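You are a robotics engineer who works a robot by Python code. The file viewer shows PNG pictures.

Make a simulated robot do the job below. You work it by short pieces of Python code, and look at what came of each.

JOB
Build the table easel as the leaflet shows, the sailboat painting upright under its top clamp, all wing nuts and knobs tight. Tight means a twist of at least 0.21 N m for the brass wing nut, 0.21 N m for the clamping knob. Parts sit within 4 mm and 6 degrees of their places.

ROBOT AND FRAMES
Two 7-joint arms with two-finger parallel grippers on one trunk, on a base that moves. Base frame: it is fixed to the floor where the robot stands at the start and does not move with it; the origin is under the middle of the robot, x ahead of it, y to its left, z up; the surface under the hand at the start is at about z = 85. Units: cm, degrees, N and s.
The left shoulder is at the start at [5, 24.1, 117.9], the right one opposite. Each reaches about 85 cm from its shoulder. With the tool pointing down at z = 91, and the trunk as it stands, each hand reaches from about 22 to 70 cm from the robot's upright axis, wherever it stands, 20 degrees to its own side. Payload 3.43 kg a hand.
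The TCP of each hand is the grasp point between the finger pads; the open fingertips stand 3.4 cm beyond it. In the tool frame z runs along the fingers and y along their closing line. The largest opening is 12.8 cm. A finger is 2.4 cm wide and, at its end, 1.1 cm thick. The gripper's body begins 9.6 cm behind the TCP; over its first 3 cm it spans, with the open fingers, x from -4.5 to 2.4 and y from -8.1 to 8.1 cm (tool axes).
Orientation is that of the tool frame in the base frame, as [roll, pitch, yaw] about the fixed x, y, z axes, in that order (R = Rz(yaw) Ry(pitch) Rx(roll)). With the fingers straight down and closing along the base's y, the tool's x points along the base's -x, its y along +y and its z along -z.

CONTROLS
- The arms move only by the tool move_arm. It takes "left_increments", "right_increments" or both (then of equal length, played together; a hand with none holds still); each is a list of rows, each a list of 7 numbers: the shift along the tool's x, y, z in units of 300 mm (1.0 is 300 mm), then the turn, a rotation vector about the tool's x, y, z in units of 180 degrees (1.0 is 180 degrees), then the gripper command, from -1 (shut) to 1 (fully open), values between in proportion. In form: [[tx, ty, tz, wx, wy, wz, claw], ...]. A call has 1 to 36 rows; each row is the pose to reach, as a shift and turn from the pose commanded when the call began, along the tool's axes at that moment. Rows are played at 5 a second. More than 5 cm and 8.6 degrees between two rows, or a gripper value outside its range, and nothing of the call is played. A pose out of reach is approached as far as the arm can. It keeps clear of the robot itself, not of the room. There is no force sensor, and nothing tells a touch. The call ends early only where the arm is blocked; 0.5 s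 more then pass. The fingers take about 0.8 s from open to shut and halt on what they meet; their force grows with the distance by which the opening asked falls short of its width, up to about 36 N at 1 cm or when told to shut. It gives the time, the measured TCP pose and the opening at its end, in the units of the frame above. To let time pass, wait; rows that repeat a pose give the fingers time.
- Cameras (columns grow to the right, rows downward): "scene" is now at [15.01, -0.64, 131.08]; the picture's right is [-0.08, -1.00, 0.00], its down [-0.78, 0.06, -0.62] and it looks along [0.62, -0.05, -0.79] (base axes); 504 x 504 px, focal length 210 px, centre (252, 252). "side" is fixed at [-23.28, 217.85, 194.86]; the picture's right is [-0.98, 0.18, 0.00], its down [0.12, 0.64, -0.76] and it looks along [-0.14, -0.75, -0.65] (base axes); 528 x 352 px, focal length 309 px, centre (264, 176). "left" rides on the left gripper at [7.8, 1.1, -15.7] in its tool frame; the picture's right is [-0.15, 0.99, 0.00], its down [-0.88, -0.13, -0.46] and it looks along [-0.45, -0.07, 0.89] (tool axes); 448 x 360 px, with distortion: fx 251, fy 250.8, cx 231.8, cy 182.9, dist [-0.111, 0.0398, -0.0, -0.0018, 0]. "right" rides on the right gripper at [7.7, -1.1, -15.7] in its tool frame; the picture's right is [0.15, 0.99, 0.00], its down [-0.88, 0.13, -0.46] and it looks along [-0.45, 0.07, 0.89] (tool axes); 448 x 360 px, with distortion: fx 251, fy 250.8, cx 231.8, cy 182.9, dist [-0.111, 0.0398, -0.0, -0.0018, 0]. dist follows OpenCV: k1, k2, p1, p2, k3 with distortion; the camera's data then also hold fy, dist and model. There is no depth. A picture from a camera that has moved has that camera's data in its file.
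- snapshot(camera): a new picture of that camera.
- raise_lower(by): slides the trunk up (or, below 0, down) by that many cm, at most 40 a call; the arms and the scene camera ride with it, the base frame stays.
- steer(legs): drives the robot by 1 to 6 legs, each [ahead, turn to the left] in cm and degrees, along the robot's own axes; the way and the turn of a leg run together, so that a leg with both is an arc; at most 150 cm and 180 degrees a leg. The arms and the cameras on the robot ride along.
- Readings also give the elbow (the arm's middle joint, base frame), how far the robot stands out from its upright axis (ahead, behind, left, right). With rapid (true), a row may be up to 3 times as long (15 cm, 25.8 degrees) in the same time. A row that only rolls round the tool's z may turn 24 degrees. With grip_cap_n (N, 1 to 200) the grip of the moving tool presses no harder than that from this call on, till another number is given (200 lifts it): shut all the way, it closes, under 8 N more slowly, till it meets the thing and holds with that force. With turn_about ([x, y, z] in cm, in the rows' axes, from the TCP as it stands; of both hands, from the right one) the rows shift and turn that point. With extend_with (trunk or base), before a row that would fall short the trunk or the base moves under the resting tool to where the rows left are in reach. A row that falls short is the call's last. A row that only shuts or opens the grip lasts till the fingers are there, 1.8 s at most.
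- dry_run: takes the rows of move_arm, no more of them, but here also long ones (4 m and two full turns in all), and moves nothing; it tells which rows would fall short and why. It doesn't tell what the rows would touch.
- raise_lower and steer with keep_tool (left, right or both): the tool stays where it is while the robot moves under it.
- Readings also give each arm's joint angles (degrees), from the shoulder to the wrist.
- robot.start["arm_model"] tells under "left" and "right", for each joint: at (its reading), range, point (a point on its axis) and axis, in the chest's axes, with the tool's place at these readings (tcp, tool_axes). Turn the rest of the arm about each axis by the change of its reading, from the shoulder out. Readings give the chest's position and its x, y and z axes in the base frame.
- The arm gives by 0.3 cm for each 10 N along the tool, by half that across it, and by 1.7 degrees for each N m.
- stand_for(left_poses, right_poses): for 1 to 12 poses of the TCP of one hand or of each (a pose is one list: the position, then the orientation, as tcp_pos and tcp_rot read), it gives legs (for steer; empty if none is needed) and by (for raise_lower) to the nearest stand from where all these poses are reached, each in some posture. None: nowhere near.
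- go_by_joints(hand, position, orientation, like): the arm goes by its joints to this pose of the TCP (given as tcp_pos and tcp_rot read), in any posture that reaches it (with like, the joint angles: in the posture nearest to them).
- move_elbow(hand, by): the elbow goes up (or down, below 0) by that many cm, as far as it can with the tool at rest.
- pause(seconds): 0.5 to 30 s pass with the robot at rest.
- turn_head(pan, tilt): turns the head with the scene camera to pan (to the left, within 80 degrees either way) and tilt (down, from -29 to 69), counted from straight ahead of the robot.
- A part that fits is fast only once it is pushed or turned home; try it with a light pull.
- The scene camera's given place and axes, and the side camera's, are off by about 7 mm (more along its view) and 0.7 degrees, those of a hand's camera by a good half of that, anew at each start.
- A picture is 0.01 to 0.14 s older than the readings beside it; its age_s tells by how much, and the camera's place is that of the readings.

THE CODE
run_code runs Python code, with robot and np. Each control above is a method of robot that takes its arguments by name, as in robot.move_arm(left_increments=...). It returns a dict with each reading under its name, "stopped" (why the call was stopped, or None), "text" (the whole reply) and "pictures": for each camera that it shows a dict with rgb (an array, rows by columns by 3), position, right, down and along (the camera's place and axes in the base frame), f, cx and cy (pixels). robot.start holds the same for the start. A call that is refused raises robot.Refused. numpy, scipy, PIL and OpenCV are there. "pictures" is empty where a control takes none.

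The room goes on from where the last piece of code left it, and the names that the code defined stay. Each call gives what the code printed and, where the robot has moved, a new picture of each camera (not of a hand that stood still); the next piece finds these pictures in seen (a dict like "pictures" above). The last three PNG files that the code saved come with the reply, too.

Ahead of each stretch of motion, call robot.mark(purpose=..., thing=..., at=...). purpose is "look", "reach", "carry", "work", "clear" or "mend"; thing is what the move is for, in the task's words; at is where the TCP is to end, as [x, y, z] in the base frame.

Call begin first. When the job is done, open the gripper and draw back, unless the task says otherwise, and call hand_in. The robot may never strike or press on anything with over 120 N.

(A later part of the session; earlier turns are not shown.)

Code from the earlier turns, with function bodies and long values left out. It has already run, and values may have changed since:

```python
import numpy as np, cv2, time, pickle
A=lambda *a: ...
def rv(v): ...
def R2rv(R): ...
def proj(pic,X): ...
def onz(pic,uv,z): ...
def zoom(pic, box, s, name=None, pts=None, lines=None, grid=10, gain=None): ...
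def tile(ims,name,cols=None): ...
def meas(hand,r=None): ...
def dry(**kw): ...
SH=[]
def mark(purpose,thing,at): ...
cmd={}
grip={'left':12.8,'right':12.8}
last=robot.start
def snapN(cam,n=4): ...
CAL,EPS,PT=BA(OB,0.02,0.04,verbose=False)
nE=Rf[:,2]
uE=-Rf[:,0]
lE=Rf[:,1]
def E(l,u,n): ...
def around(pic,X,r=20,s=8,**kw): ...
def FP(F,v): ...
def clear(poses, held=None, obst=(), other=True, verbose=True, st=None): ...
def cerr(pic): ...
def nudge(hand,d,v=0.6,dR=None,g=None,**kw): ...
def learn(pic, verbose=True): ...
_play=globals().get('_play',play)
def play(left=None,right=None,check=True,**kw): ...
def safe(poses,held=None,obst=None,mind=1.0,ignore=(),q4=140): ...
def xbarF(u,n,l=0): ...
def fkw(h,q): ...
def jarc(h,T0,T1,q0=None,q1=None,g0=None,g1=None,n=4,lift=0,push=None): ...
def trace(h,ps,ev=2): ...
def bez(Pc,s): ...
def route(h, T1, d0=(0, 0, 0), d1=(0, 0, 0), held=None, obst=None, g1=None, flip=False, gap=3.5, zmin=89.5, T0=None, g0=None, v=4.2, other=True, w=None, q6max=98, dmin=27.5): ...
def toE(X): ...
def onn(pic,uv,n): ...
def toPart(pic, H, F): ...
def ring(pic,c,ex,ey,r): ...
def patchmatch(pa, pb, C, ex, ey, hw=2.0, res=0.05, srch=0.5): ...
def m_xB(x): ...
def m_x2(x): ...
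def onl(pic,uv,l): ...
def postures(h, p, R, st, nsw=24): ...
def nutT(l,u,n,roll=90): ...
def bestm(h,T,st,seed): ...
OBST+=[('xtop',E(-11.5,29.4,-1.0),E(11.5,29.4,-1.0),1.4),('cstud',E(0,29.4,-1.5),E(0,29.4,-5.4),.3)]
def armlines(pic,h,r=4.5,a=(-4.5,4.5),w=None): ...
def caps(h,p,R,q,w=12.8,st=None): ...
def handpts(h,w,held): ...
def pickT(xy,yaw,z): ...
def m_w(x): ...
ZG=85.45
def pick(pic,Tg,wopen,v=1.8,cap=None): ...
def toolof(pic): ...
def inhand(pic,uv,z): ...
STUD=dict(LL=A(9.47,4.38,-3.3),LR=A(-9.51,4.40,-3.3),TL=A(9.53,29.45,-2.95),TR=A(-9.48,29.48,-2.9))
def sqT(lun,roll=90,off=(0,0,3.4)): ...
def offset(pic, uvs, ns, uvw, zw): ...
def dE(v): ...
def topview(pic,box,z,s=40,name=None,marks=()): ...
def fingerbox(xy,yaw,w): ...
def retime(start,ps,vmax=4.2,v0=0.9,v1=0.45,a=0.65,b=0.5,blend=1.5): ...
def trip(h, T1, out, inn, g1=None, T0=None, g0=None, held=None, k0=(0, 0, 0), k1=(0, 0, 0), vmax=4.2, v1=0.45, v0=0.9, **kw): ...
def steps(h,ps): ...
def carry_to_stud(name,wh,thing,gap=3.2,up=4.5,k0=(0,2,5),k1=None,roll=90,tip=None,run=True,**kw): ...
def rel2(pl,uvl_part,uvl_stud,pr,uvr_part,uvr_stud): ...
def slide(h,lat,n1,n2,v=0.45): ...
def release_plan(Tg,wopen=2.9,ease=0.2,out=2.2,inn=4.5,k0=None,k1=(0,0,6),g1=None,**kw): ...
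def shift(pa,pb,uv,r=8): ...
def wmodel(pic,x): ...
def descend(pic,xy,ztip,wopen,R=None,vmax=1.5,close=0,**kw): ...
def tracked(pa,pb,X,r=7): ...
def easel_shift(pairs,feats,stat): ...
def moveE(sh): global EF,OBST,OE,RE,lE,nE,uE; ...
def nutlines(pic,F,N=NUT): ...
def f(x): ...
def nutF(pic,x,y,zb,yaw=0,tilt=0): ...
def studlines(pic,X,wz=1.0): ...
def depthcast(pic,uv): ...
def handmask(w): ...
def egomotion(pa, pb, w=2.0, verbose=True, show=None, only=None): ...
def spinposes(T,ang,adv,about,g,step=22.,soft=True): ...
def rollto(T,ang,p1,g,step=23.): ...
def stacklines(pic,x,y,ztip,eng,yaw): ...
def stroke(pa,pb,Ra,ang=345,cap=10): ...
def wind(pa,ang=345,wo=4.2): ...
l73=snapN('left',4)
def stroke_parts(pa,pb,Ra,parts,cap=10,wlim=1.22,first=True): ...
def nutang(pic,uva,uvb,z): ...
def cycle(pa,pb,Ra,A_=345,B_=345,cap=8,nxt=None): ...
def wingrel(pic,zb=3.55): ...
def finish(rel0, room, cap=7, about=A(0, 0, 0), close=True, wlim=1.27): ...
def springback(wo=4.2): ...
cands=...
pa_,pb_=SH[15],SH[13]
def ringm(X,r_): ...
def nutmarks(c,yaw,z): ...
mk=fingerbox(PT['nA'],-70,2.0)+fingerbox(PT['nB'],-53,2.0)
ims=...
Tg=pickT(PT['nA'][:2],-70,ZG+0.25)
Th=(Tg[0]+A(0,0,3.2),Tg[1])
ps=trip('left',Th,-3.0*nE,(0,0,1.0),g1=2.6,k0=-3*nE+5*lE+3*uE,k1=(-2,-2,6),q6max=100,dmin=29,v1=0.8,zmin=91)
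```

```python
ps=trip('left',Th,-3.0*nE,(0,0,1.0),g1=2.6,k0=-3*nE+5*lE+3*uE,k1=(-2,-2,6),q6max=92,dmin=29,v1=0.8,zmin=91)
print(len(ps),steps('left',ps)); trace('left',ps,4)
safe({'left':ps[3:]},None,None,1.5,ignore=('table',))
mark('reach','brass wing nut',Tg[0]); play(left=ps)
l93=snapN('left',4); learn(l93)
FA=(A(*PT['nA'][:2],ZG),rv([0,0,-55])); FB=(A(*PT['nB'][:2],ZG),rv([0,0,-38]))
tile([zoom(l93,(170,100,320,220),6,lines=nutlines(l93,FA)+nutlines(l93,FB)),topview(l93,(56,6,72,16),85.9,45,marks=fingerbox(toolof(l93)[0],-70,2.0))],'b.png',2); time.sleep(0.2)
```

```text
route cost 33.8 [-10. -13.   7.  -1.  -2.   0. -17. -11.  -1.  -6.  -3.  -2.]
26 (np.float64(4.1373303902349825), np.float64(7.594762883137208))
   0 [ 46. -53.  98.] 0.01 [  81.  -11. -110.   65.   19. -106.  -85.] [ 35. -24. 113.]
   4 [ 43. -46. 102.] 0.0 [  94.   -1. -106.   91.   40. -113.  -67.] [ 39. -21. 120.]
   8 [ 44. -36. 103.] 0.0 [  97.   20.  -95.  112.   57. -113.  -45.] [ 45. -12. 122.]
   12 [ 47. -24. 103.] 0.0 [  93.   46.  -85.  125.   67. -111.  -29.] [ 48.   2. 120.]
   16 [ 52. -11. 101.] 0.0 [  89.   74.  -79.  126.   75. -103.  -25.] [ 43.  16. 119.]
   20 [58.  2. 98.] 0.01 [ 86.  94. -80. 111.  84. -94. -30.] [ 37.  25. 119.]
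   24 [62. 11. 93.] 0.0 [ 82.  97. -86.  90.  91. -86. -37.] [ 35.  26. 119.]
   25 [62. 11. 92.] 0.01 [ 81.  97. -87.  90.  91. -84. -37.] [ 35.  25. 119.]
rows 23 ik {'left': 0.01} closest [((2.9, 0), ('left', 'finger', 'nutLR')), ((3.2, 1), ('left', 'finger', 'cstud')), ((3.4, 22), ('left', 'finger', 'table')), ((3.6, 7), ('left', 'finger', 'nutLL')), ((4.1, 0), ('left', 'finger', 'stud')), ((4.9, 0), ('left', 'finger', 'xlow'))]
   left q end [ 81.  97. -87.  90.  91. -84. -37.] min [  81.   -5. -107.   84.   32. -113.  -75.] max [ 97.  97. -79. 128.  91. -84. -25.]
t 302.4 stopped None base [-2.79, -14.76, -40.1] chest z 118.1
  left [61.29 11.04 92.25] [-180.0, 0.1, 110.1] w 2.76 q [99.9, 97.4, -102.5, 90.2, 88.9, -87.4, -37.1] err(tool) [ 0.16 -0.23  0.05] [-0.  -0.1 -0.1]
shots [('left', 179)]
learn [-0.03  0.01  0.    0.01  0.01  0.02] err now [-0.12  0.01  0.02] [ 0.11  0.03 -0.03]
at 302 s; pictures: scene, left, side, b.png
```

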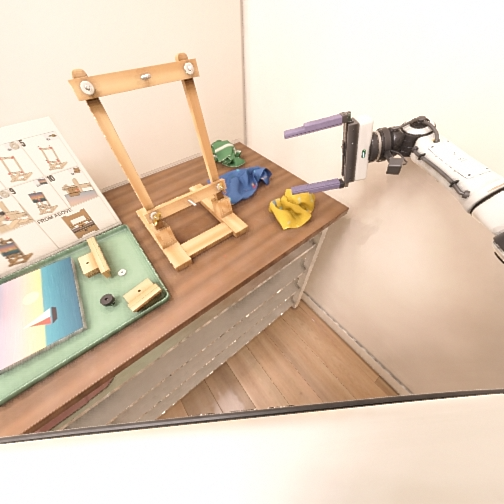

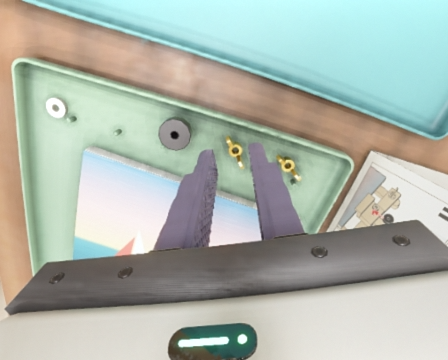

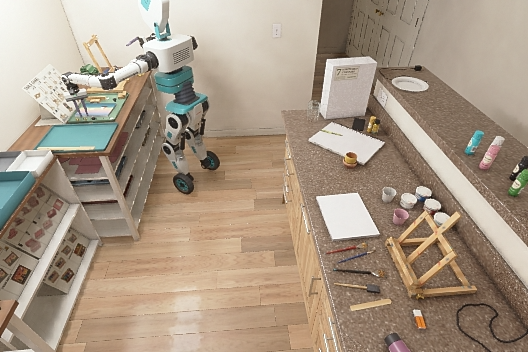

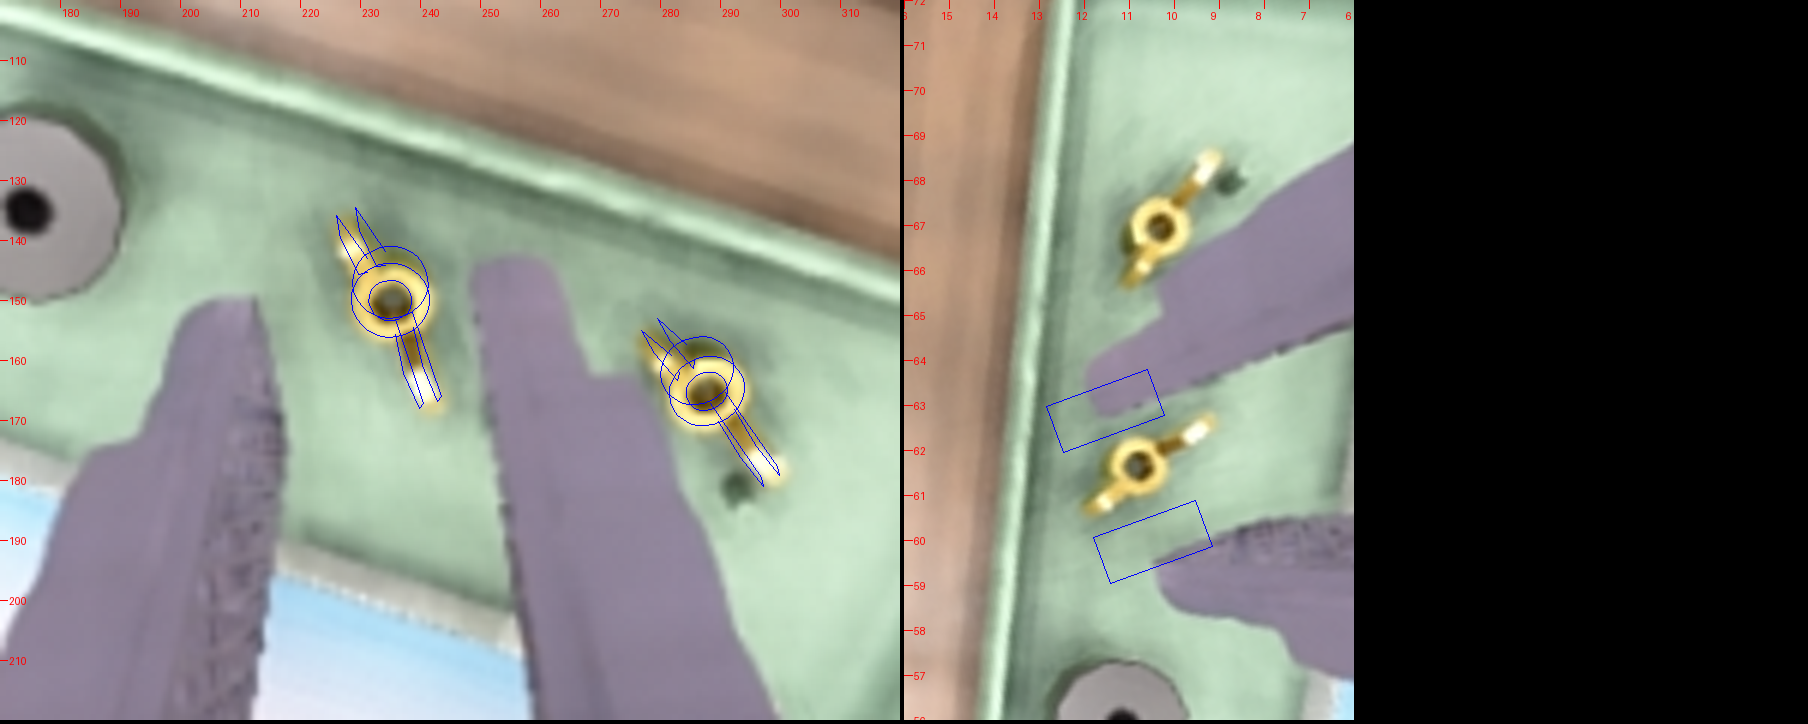

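```python
def descend2(pic,X,ztip,wopen,off=(0,-0.055),R=None,vmax=1.3):
    p,R0=cmd['left']; R=R0 if R is None else R; T=toolof(pic); d=A(X)-FP(T,(off[0],off[1],0)); 
    Tg=A(p[0]+d[0],p[1]+d[1],ztip+3.4)
    ps=retime((p,R0,grip['left']),[(Tg+A(0,0,2.0),R,wopen),(Tg,R,wopen)],vmax=vmax,blend=0.6)
    return Tg,ps+[(Tg,R,0)]
X=onz(l93,(235.3,150.2),ZG+0.85); print(X)
Tg,ps=descend2(l93,X,ZG+0.28,2.0); print(Tg,len(ps))
mark('reach','brass wing nut',Tg); play(left=ps,grip_cap_n=200)
l94=snapN('left',4); print(cerr(l94),wingrel(l94))
tile([zoom(l94,(212,138,254,192),13,grid=5,lines=nutlines(l94,nutF(l94,0,-0.05,3.6,-15))),zoom(l94,(212,138,254,192),13,grid=5)],'d.png',2); time.sleep(0.2)
```

```text
[61.58 10.97 86.3 ]
[61.75 10.97 89.13] 5
t 304.3 stopped None base [-2.79, -14.76, -40.1] chest z 118.1
  left [61.67 10.96 89.  ] [-179.9, 0.0, 110.1] w 1.09 q [96.7, 96.0, -105.6, 88.3, 89.7, -81.2, -37.5] err(tool) [ 0.02 -0.08  0.13] [ 0.09 -0.01 -0.08]
shots [('left', 180)]
(array([0.02, 0.09, 0.14]), array([ 0.21,  0.07, -0.1 ])) (-11.9, 0.22)
at 304 s; pictures: scene, left, side, d.png
```

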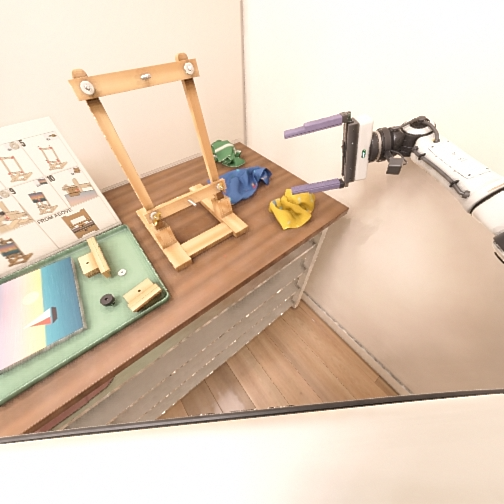

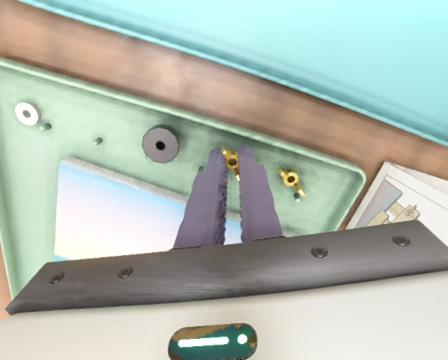

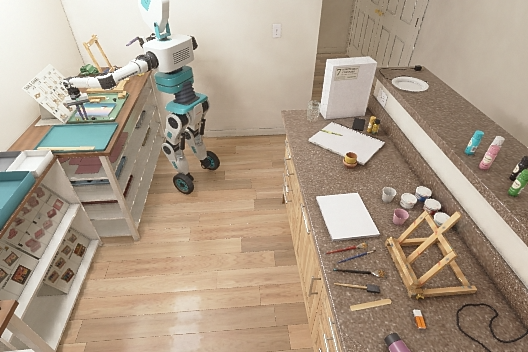

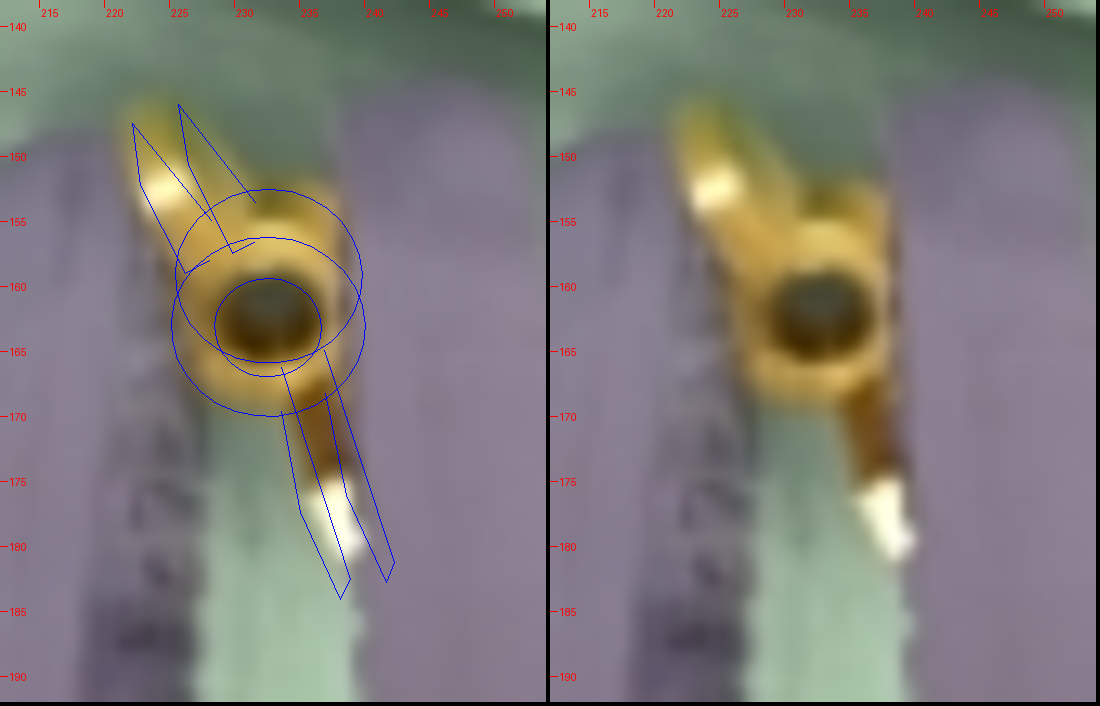

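```python
wt=inhand(l94,(232.7,162.3),2.85); wn=A(wt[0],wt[1],3.7); print(wn)
ps=carry_to_stud('TL',wn,'brass wing nut',gap=2.4,run=False,roll=90,up=3,k0=(-2,-2,6),k1=-3*nE+4*lE-1*uE,q6max=102,dmin=29); print(dry(left=ps)); trace('left',ps,3)
safe({'left':ps[2:]},None,None,1.5,ignore=('table',))
mark('carry','brass wing nut',ps[-1][0]); play(left=ps)
l95=snapN('left',4); r60=snapN('right',4); learn(l95)
X=E(*STUD['TL'])
tile([zoom(l95,(210,128,256,178),12,grid=5,lines=studlines(l95,X)),zoom(l95,(210,128,256,178),12,grid=5),around(r60,X-nE,20,15,pts=[proj(r60,X)])],'a.png',3); time.sleep(0.2)
```

```text
[ 0.04 -0.04  3.7 ]
route cost 1.4 [ 1. -1.  0.  3. -2.  1.  1.  1. -0.  3. -0.  1.]
19 (np.float64(3.7932610482908236), np.float64(6.891729564853294))
rows 19 ik {'left': 0.01} closest [((1.1, 0), ('left', 'finger', 'table')), ((1.9, 18), ('left', 'finger', 'stud')), ((3.1, 18), ('left', 'finger', 'xtop')), ((4.0, 18), ('left', 'finger', 'uprL')), ((8.0, 18), ('left', 'finger', 'cstud')), ((11.4, 0), ('left', 'finger', 'leaf'))]
   left q end [ 125.   26. -108.  117.   47. -112.   21.] min [  97.   26. -108.   88.   47. -113.  -38.] max [126.  98. -87. 131.  89. -83.  22.]
every row is in reach
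   0 [62. 11. 90.] 0.01 [  97.   96. -105.   88.   89.  -83.  -38.] [ 35.  25. 117.]
   3 [60.  8. 97.] 0.0 [102.  98. -97.  98.  86. -93. -31.] [ 35.  26. 117.]
   6 [ 58.  -1. 104.] 0.0 [107.  93. -91. 117.  81. -98. -15.] [ 37.  24. 118.]
   9 [ 56. -10. 110.] 0.0 [ 111.   79.  -87.  128.   74. -104.    1.] [ 42.  19. 121.]
   12 [ 53. -19. 116.] 0.0 [ 114.   58.  -88.  131.   63. -112.   13.] [ 46.   9. 125.]
   15 [ 51. -29. 121.] 0.0 [ 125.   35. -104.  125.   53. -113.   21.] [ 44.  -1. 133.]
   18 [ 51. -34. 123.] 0.01 [ 125.   26. -108.  117.   47. -112.   21.] [ 42.  -6. 134.]
rows 17 ik {'left': 0.01} closest [((1.9, 16), ('left', 'finger', 'stud')), ((3.1, 16), ('left', 'finger', 'xtop')), ((4.0, 16), ('left', 'finger', 'uprL')), ((4.8, 0), ('left', 'finger', 'table')), ((8.0, 16), ('left', 'finger', 'cstud')), ((13.0, 0), ('left', 'finger', 'leaf'))]
   left q end [ 125.   26. -108.  117.   47. -112.   21.] min [ 100.   26. -108.   92.   47. -113.  -36.] max [126.  98. -87. 131.  88. -89.  22.]
t 308.7 stopped None base [-2.8, -14.76, -40.1] chest z 118.11
  left [ 51.28 -34.   122.63] [102.2, 0.2, 83.8] w 1.09 q [135.0, 21.7, -118.3, 116.7, 55.5, -103.4, 27.6] err(tool) [-0.03 -0.17  0.13] [ 0.2  -0.2  -0.16]
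shots [('left', 181)]
shots [('right', 182)]
learn [ 0.02 -0.   -0.01  0.    0.02 -0.01] err now [ 0.15 -0.03 -0.23] [ 0.16 -0.17 -0.02]
at 309 s; pictures: scene, left, side, a.png
```

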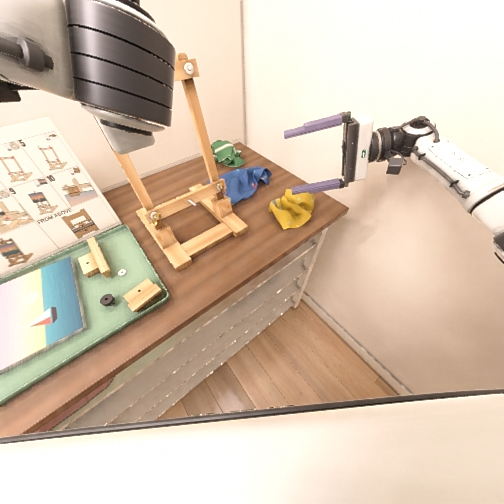

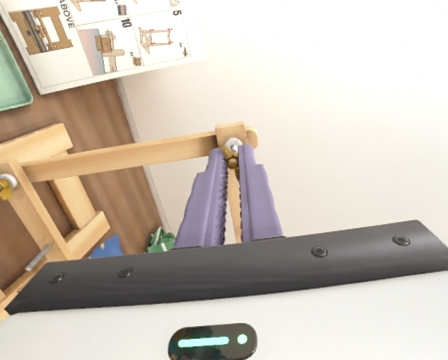

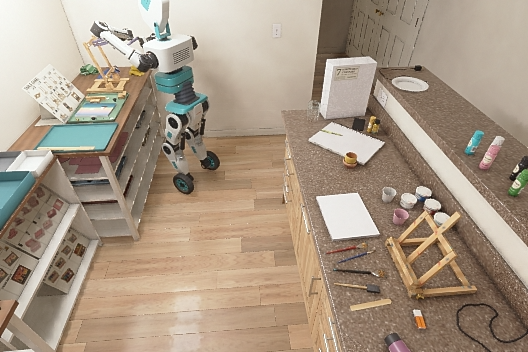

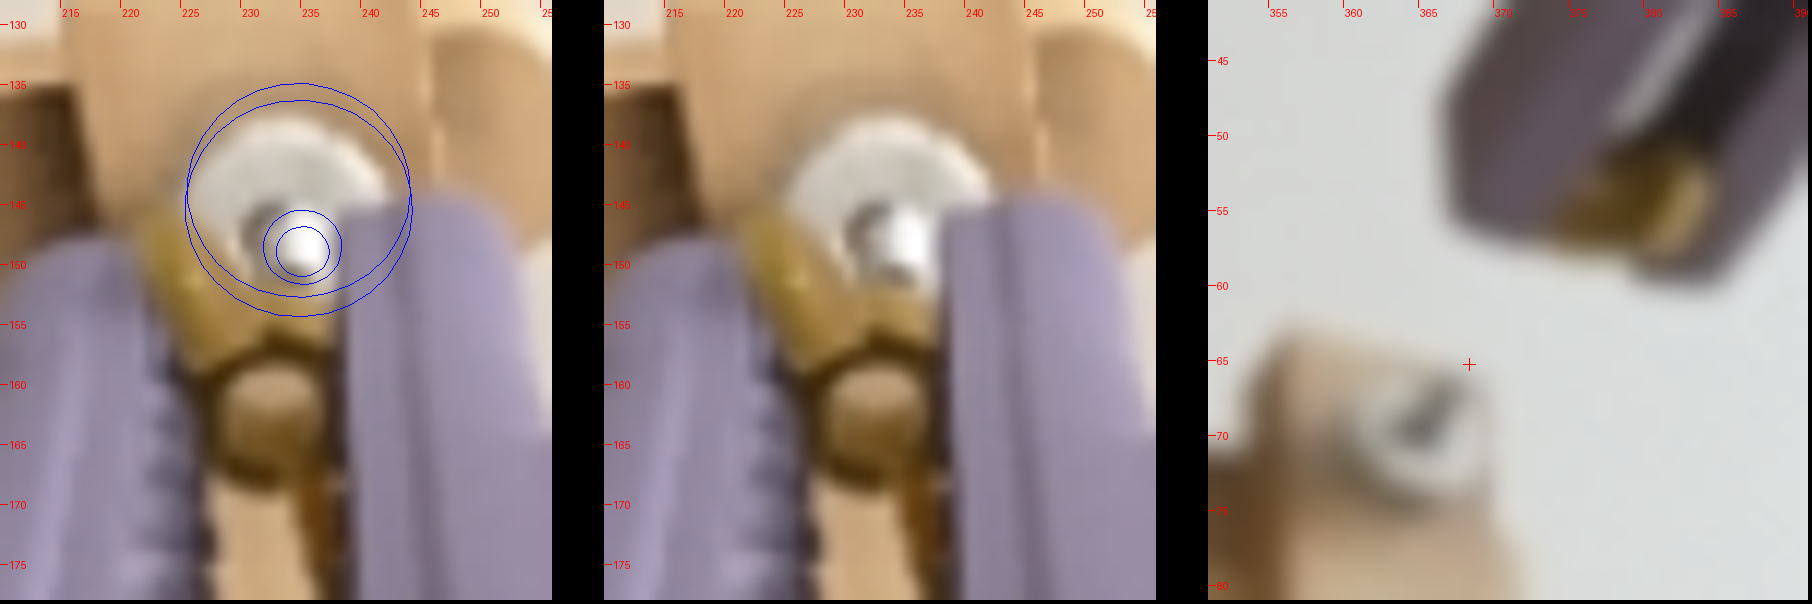

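```python
wt=inhand(l95,(232.6,162.3),2.85); wn=A(wt[0],wt[1],3.7); print(wn)
S_=onn(l95,(234.0,151.9),-2.95); W_=toE(FP(toolof(l95),wn)); dd=S_-W_; print(S_,W_,dd)
print(proj(r60,FP(toolof(l95),wn)),proj(r60,E(*S_)))
print(rel2(l95,proj(l95,FP(toolof(l95),wn)),(234.0,151.9),r60,(377.0,56.0),(367.7,66.3)))
```

```text
[ 0.04 -0.05  3.7 ]
[ 9.27 29.3  -2.95] [ 9.5  29.23 -5.13] [-0.23  0.07  2.18]
[373.98  55.56] [367.73  66.13]
(array([ 9.45, 29.46, -5.27]), array([ 9.26, 29.3 , -2.92]), array([-0.2 , -0.16,  2.35]))
at 309 s; pictures: none, as the robot has not moved
```

```python
mark('carry','brass wing nut',cmd['left'][0]+dE(dd))
nudge('left',dE(dd-A(0,0.05,0.25)),v=1.0)
l96=snapN('left',4); r61=snapN('right',4)
X=FP(toolof(l96),wn+A(0,0,0.25))
tile([zoom(l96,(210,132,256,182),12,grid=5,lines=studlines(l96,X,0.85)),zoom(l96,(210,132,256,182),12,grid=5),around(r61,E(*STUD['TL']),20,15,pts=[])],'a.png',3); time.sleep(0.2)
print(shift(r60,r61,(372,95),6),shift(r60,r61,(290,50),6))
```

```text
t 309.8 stopped None base [-2.79, -14.76, -40.1] chest z 118.11
  left [ 53.14 -34.3  122.34] [102.2, 0.1, 83.8] w 1.09 q [133.9, 22.8, -119.8, 114.7, 53.2, -101.2, 26.2] err(tool) [ 0.1  -0.07  0.07] [ 0.18 -0.16 -0.07]
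shots [('left', 183)]
shots [('right', 184)]
[ 0.06 -0.02] [-0.05 -0.01]
at 310 s; pictures: scene, left, side, a.png
```

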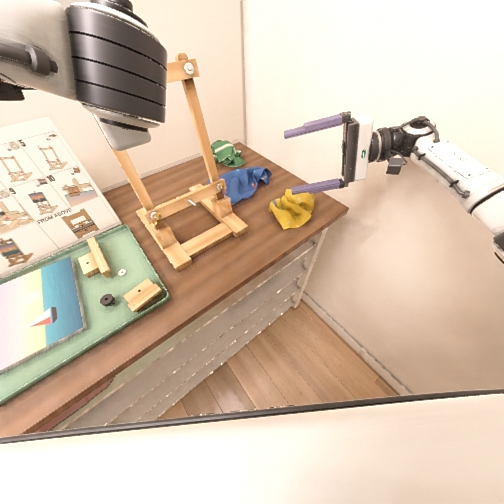

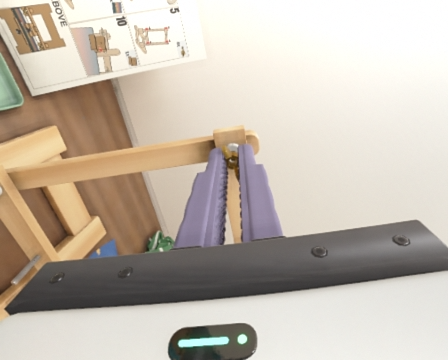

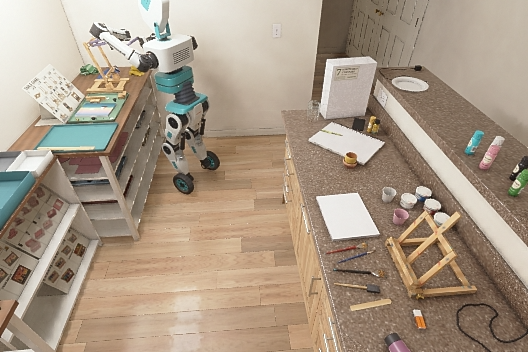

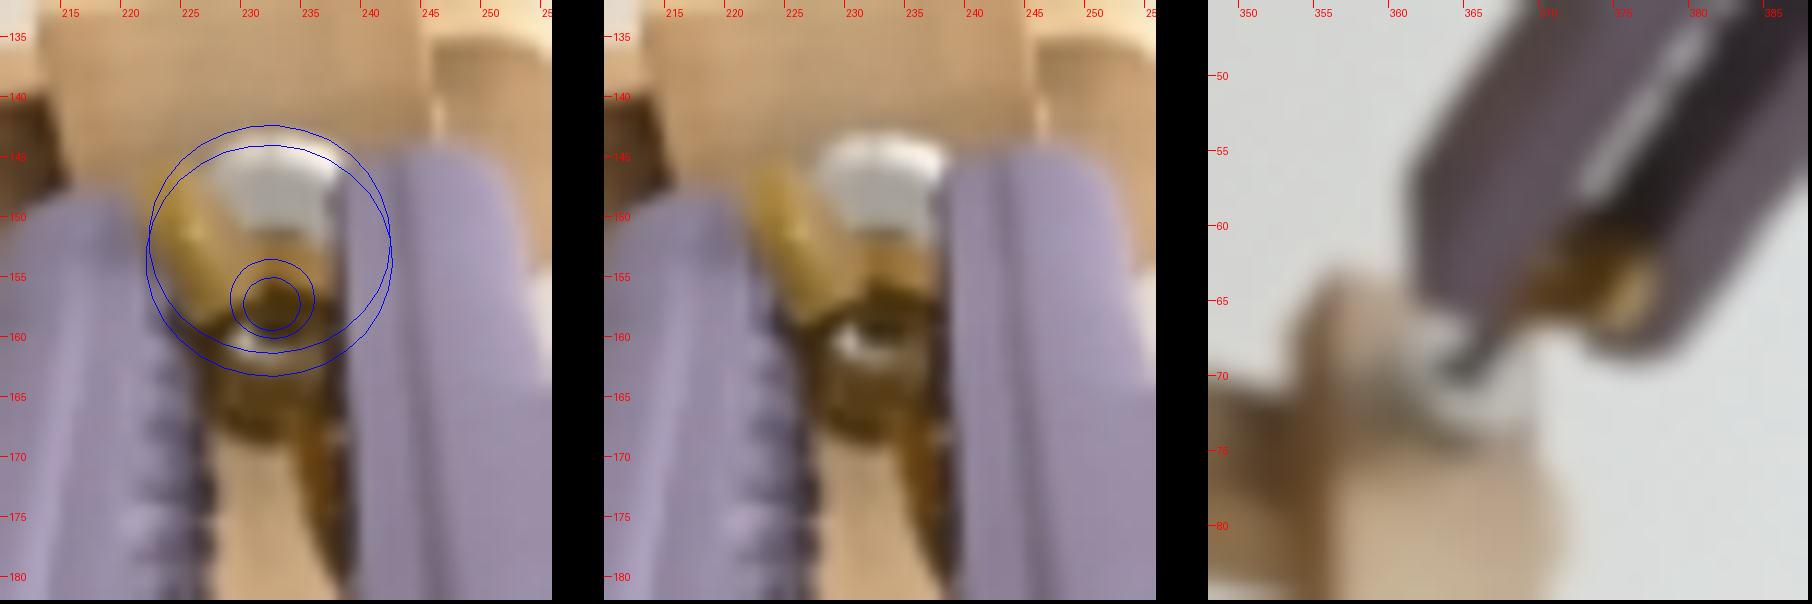

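```python
ps=slide('left',(-0.04,0.09),0.05,0.72,v=0.24)
mark('work','brass wing nut',ps[-1][0]); play(left=ps)
l97=snapN('left',4); r62=snapN('right',4); x=egomotion(l96,l97,only=lambda D:D[:,3]==0); e=cerr(l97); print(e,RE.T@e[0])
print(shift(r61,r62,(372,95),6),shift(r61,r62,(356,66),5),shift(r61,r62,(290,50),6))
X=FP(toolof(l97),wn+A(0,0,-0.45))
tile([zoom(l97,(210,132,256,182),12,grid=5,lines=studlines(l97,X,0.85)),zoom(l97,(210,132,256,182),12,grid=5),around(r62,E(*STUD['TL']),20,15,pts=[])],'a.png',3); time.sleep(0.2)
print(last["left joints allow a turn about the tool's z of"])
```

```text
t 311.3 stopped None base [-2.8, -14.76, -40.1] chest z 118.11
  left [ 53.59 -34.52 122.23] [102.3, 0.1, 83.8] w 1.09 q [133.6, 23.0, -120.0, 113.8, 52.6, -100.4, 25.6] err(tool) [-0.03 -0.17 -0.16] [ 0.28 -0.16 -0.07]
shots [('left', 185)]
shots [('right', 186)]
ego [-0.2   0.1   0.56  0.09  0.04  0.03] sd [0.04 0.05 0.05 0.1  0.05 0.03] n 72 med 0.05 readings [-0.18  0.09  0.52  0.09  0.03 -0.03]
(array([-0.14,  0.05,  0.03]), array([ 0.26, -0.11, -0.06])) [-0.14  0.03 -0.  ]
[-0.42  0.37] [-0.45  0.07] [-0.    0.19]
[210.0, -160.0]
at 311 s; pictures: scene, left, side, a.png
```

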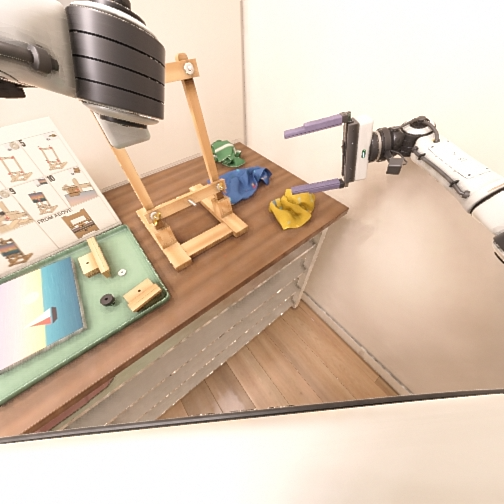

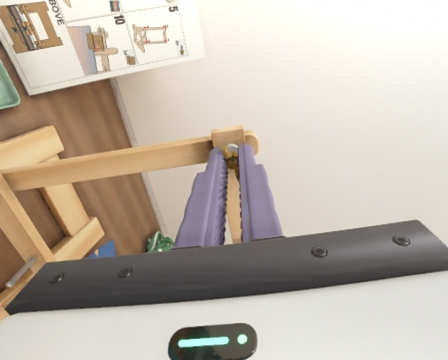

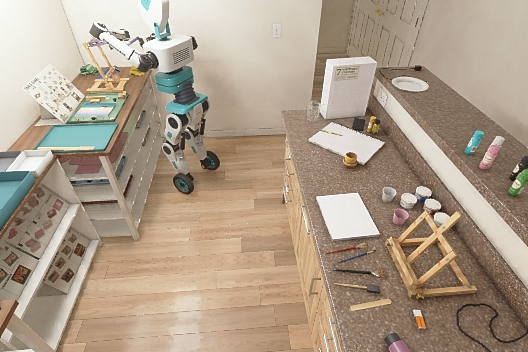

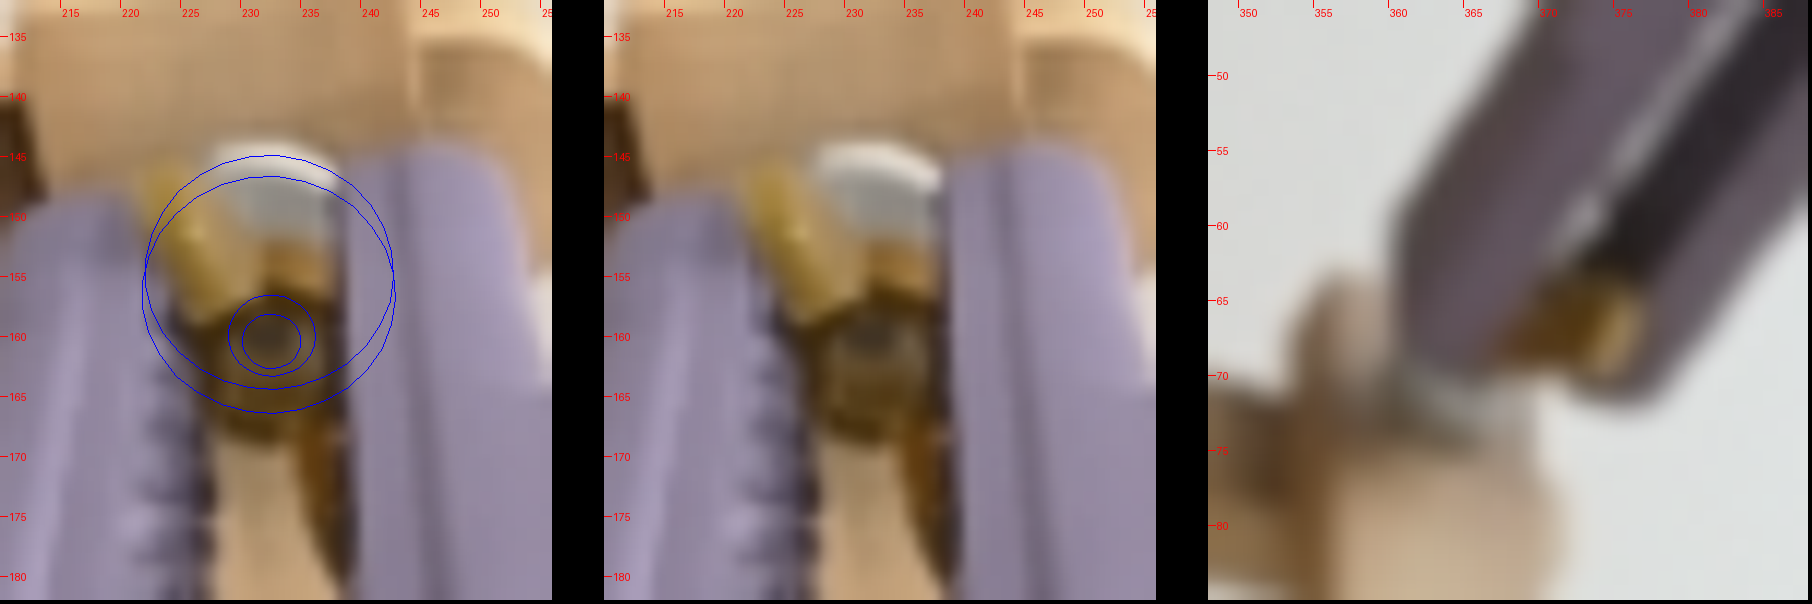

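```python
ab=A(wn[0],wn[1],0); T=cmd['left']; T=(T[0]+0.03*lE-0.02*uE,T[1])
ps=spinposes(T,200,0.0,ab,0); ps=[(p_+nE*(0.12*min(1,(i+1)/3)+0.05*(i+1)/len(ps)),R_,g_) for i,(p_,R_,g_) in enumerate(ps)]
print(dry(left=ps+spinposes(ps[-1][:2],-345,0,A(0,0,0),4.2))); w=clear({'left':ps+spinposes(ps[-1][:2],-345,0,A(0,0,0),4.2)},None,OBST)
mark('work','brass wing nut',ps[-1][0]); r=_play(left=ps,grip_cap_n=10)
l98=snapN('left',4); r63=snapN('right',4); e=cerr(l98); print(e,RE.T@e[0],last["left joints allow a turn about the tool's z of"],wingrel(l98))
print(shift(r61,r63,(372,95),6),shift(r61,r63,(290,50),6))
tile([zoom(l98,(210,132,256,190),12,grid=5,lines=stacklines(l98,wn[0],wn[1],3.7-0.5,0.5,-17)),zoom(l98,(210,132,256,190),12,grid=5)],'a.png',2); time.sleep(0.2)
```

```text
every row is in reach
rows 28 ik {'left': 0.02} closest [((-0.6, 4), ('left', 'finger', 'stud')), ((0.2, 3), ('left', 'finger', 'xtop')), ((1.1, 7), ('left', 'finger', 'uprL')), ((5.0, 24), ('left', 'finger', 'cstud')), ((10.3, 17), ('left', 'body', 'cstud')), ((10.7, 10), ('left', 'fore', 'head'))]
   left q end [ 115.   30. -100.  114.   37. -113.  157.] min [ 115.    4. -145.  114.   37. -113. -161.] max [ 154.   30. -100.  114.   70.  -75.  157.]
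t 313.9 stopped None base [-2.79, -14.76, -40.1] chest z 118.15
  left [ 53.83 -34.35 122.06] [-102.6, 19.3, -100.4] w 1.12 q [146.8, 13.2, -135.9, 114.1, 62.7, -86.3, -165.0] err(tool) [ 0.03  0.2  -0.08] [ 0.17  0.06 -0.23]
shots [('left', 187)]
shots [('right', 188)]
(array([-0.18,  0.05, -0.16]), array([ 0.2 ,  0.16, -0.21])) [-0.14  0.03 -0.19] [10.0, -360.0] (-17.3, 0.56)
[ 0.37 -0.82] [-0.35 -0.42]
at 314 s; pictures: scene, left, side, a.png
```

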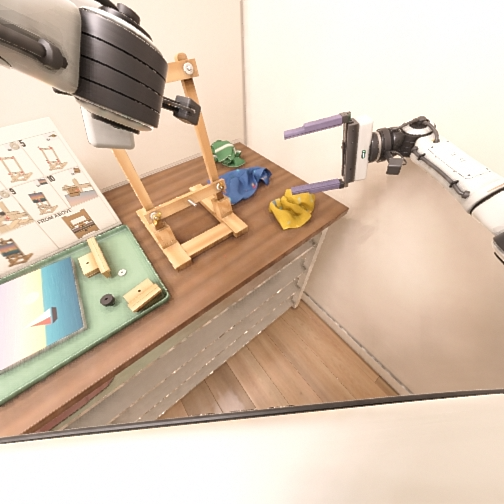

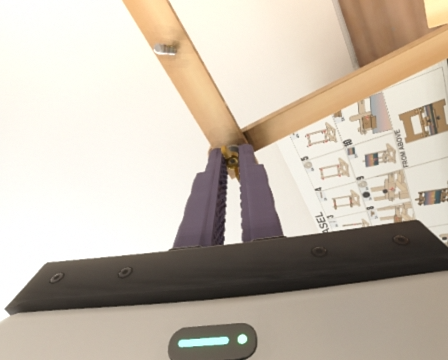

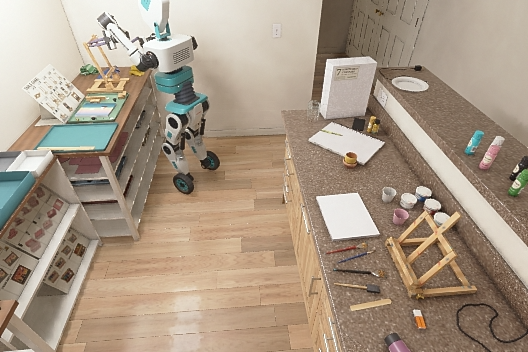

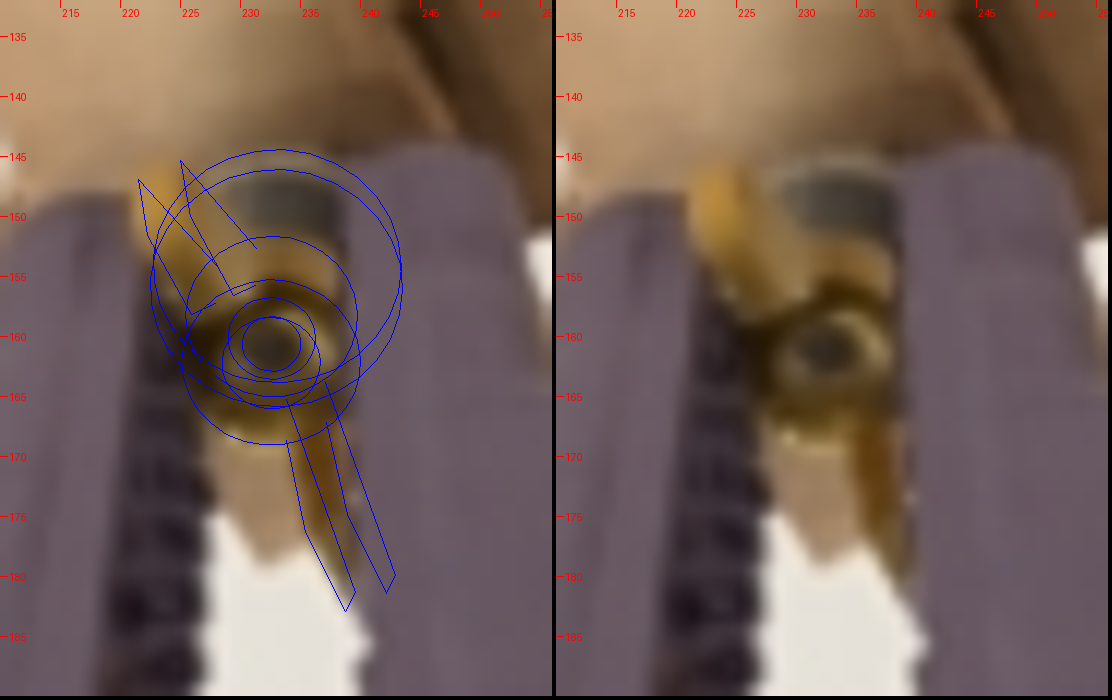

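```python
pend=FP(cmd['left'],ab)+0.08*uE-0.05*nE; pa=pend+0.05*nE
mark('work','brass wing nut',pa); r=wind(pa); Ra=cmd['left'][1]
l99=snapN('left',4); e=cerr(l99); print(e,RE.T@e[0],last['left_elbow'],wingrel(l99))
zt=(E(*STUD['TL'])-toolof(l99)[0])@toolof(l99)[1][:,2]; print(zt)
tile([zoom(l99,(212,140,252,188),14,grid=5,lines=stacklines(l99,0,-0.055,zt,0.55,-32)),zoom(l99,(212,140,252,188),14,grid=5)],'a.png',2); time.sleep(0.2)
```

```text
t 318.2 stopped None base [-2.8, -14.76, -40.1] chest z 118.15
  left [ 53.83 -34.36 122.09] [-104.5, 33.8, -104.1] w 4.2 q [119.9, 28.3, -105.6, 113.9, 41.0, -110.3, 161.5] err(tool) [ 0.09  0.27 -0.09] [-0.07 -0.12 -0.37]
shots [('left', 189)]
(array([-0.03,  0.07, -0.16]), array([ 0.06, -0.03, -0.4 ])) [-0.01  0.06 -0.17] [44.27, -5.41, 131.69] (-31.5, 0.73)
3.261337923400392
at 318 s; pictures: scene, left, side, a.png
```

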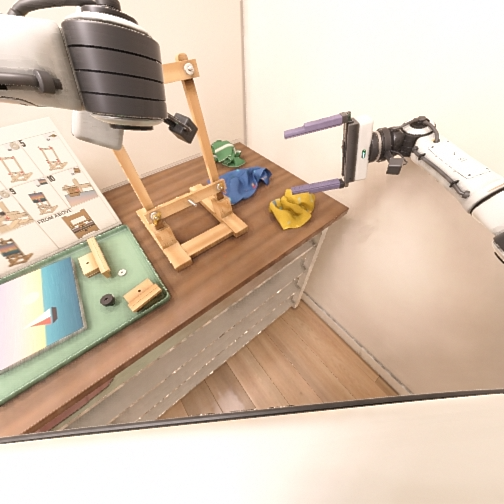

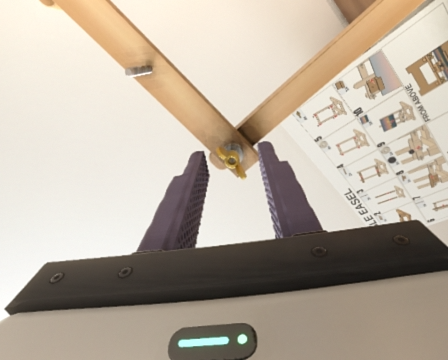

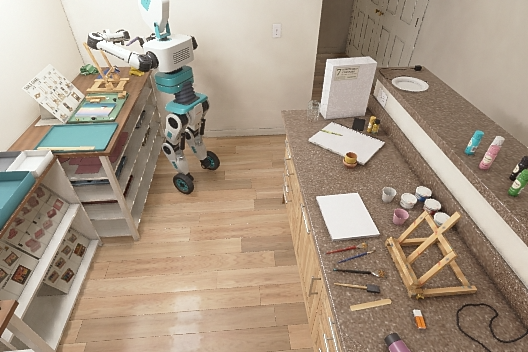

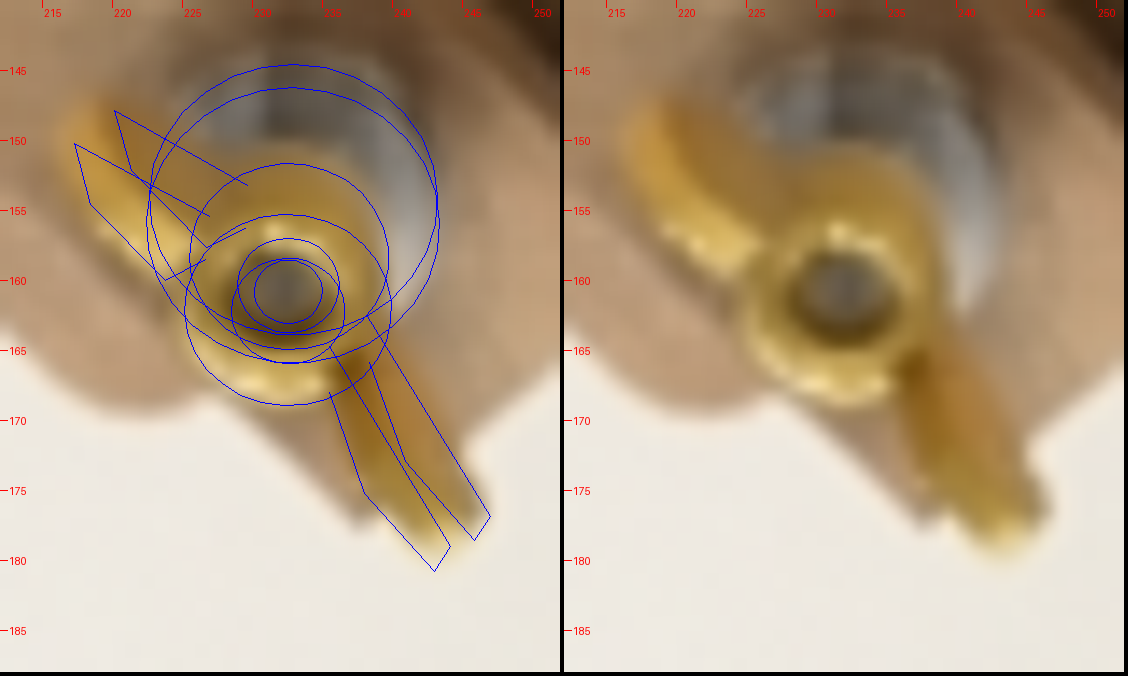

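```python
p0_=cmd['left'][0]+Ra@A(0.04,-0.03,0.12); pe_=pend+0.17*nE
mark('work','brass wing nut',p0_+0.3*nE)
_play(left=[(p0_,Ra,3.6)],show=False)
for k in range(3):
    ok=cycle(p0_+0.1*k*nE,pe_+0.1*(k+1)*nE,Ra,B_=345,nxt=p0_+0.1*(k+1)*nE)
    if not ok: break
l100=snapN('left',4); r64=snapN('right',3); e=cerr(l100); print(e,RE.T@e[0])
print(shift(r61,r64,(372,95),6),shift(r61,r64,(290,50),6))
tile([zoom(p_,(212,140,252,188),14,grid=5) for p_ in (l99,l100,l73)],'a.png',3); time.sleep(0.2)
```

```text
stroke: w 1.14 q [145.6, 14.3, -134.6, 113.6, 61.9, -87.3, -166.3] elbow z 142.12 t 324.6 None
 back: q [120.1, 28.3, -105.6, 113.4, 41.1, -109.8, 160.9] elbow z 131.63 t 328.8 None
 stroke: w 1.16 q [145.4, 14.2, -134.9, 113.5, 61.5, -87.4, -166.2] elbow z 142.46 t 335.2 None
 back: q [119.6, 28.3, -104.9, 113.0, 40.8, -110.1, 160.3] elbow z 131.26 t 339.7 None
 stroke: w 1.12 q [146.0, 13.8, -135.5, 113.3, 62.2, -86.6, -166.1] elbow z 142.6 t 346.1 None
 back: q [116.5, 29.1, -102.3, 113.1, 37.9, -111.5, 158.6] elbow z 130.18 t 350.4 None
shots [('left', 190)]
shots [('right', 191)]
(array([ 0.02,  0.16, -0.1 ]), array([-0.01,  0.02, -0.37])) [ 0.03  0.16 -0.1 ]
[ 0.03 -0.44] [ 0.1  -0.09]
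at 350 s; pictures: scene, left, side, a.png
```

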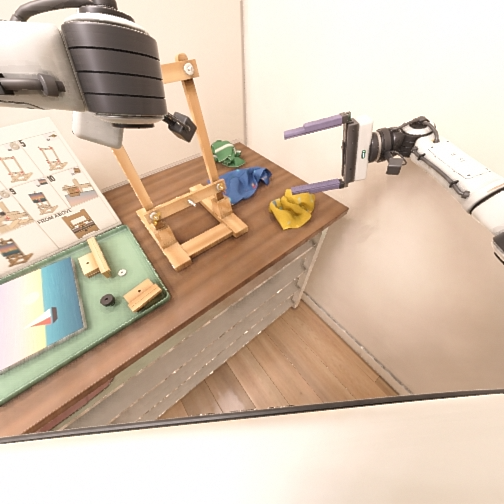

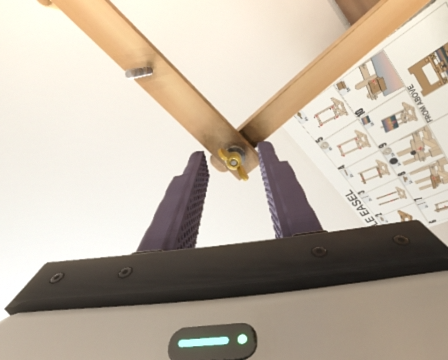

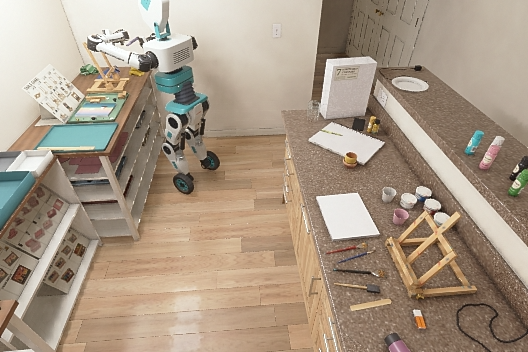

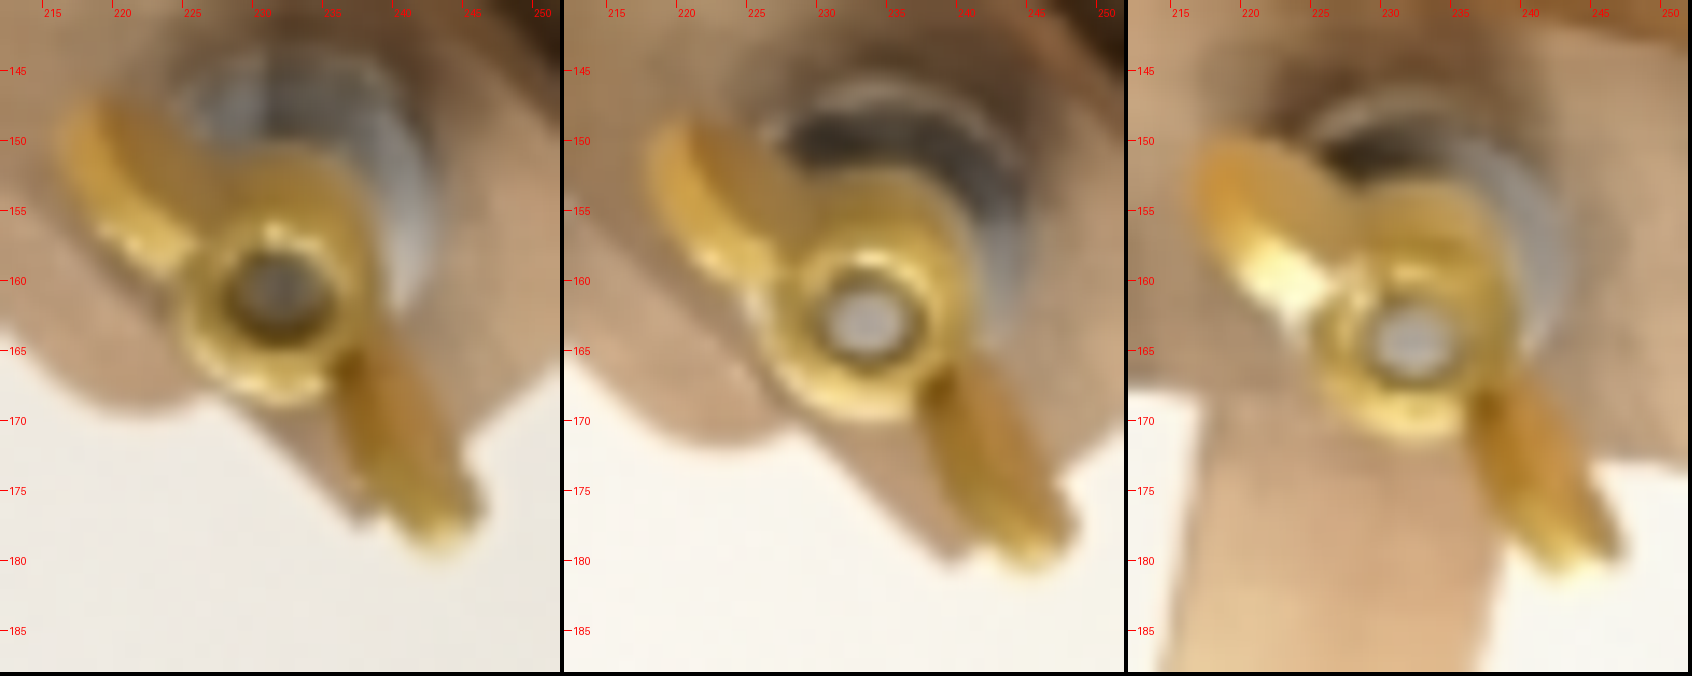

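```python
def finish2(first,room,pend,cap=10,seg=28,wlim=1.27):
    T0=cmd['left']; done=0; _play(left=[(T0[0],T0[1],0)],grip_cap_n=cap,show=False)
    while done<room-1:
        a=min(room-done,first if done==0 else seg); done+=a; T=cmd['left']
        ps=rollto(T,a,T0[0]+(pend-T0[0])*done/345,0) if a>46 else [(T[0]+(T0[0]+(pend-T0[0])*done/345-T[0])*s,T[1]@rv([0,0,a*s]),0) for s in(0.5,1)]
        r=_play(left=ps,grip_cap_n=cap,show=False); lag=R2rv(cmd['left'][1].T@meas('left')[1])[2]
        print('  turned %.0f w %.2f lag %.2f t %.1f'%(done,r['left_gripper_width'],lag,r['clock']),r['stopped'])
        if r['stopped'] or r['left_gripper_width']>wlim: return True,done
    return False,done
p,R=cmd['left']; p2=p+R@A(0.0,0.08,0); mark('work','brass wing nut',p2)
_play(left=[(p2,R,3.6)],show=False)
tight,done=finish2(115,345,pe_+0.38*nE); print(tight,done)
l101=snapN('left',3); e=cerr(l101); print(e)
zoom(l101,(205,135,260,190),12,'a.png',grid=5); time.sleep(0.2)
```

```text
turned 115 w 1.11 lag -0.02 t 355.4 None
  turned 143 w 1.15 lag 0.17 t 356.3 None
  turned 171 w 1.15 lag 0.20 t 357.0 None
  turned 199 w 1.14 lag -0.51 t 357.7 None
  turned 227 w 1.29 lag -0.57 t 358.6 None
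True 227
shots [('left', 192)]
(array([ 0.02, -0.01, -0.04]), array([-0.15, -0.42, -0.47]))
at 359 s; pictures: scene, left, side, a.png
```

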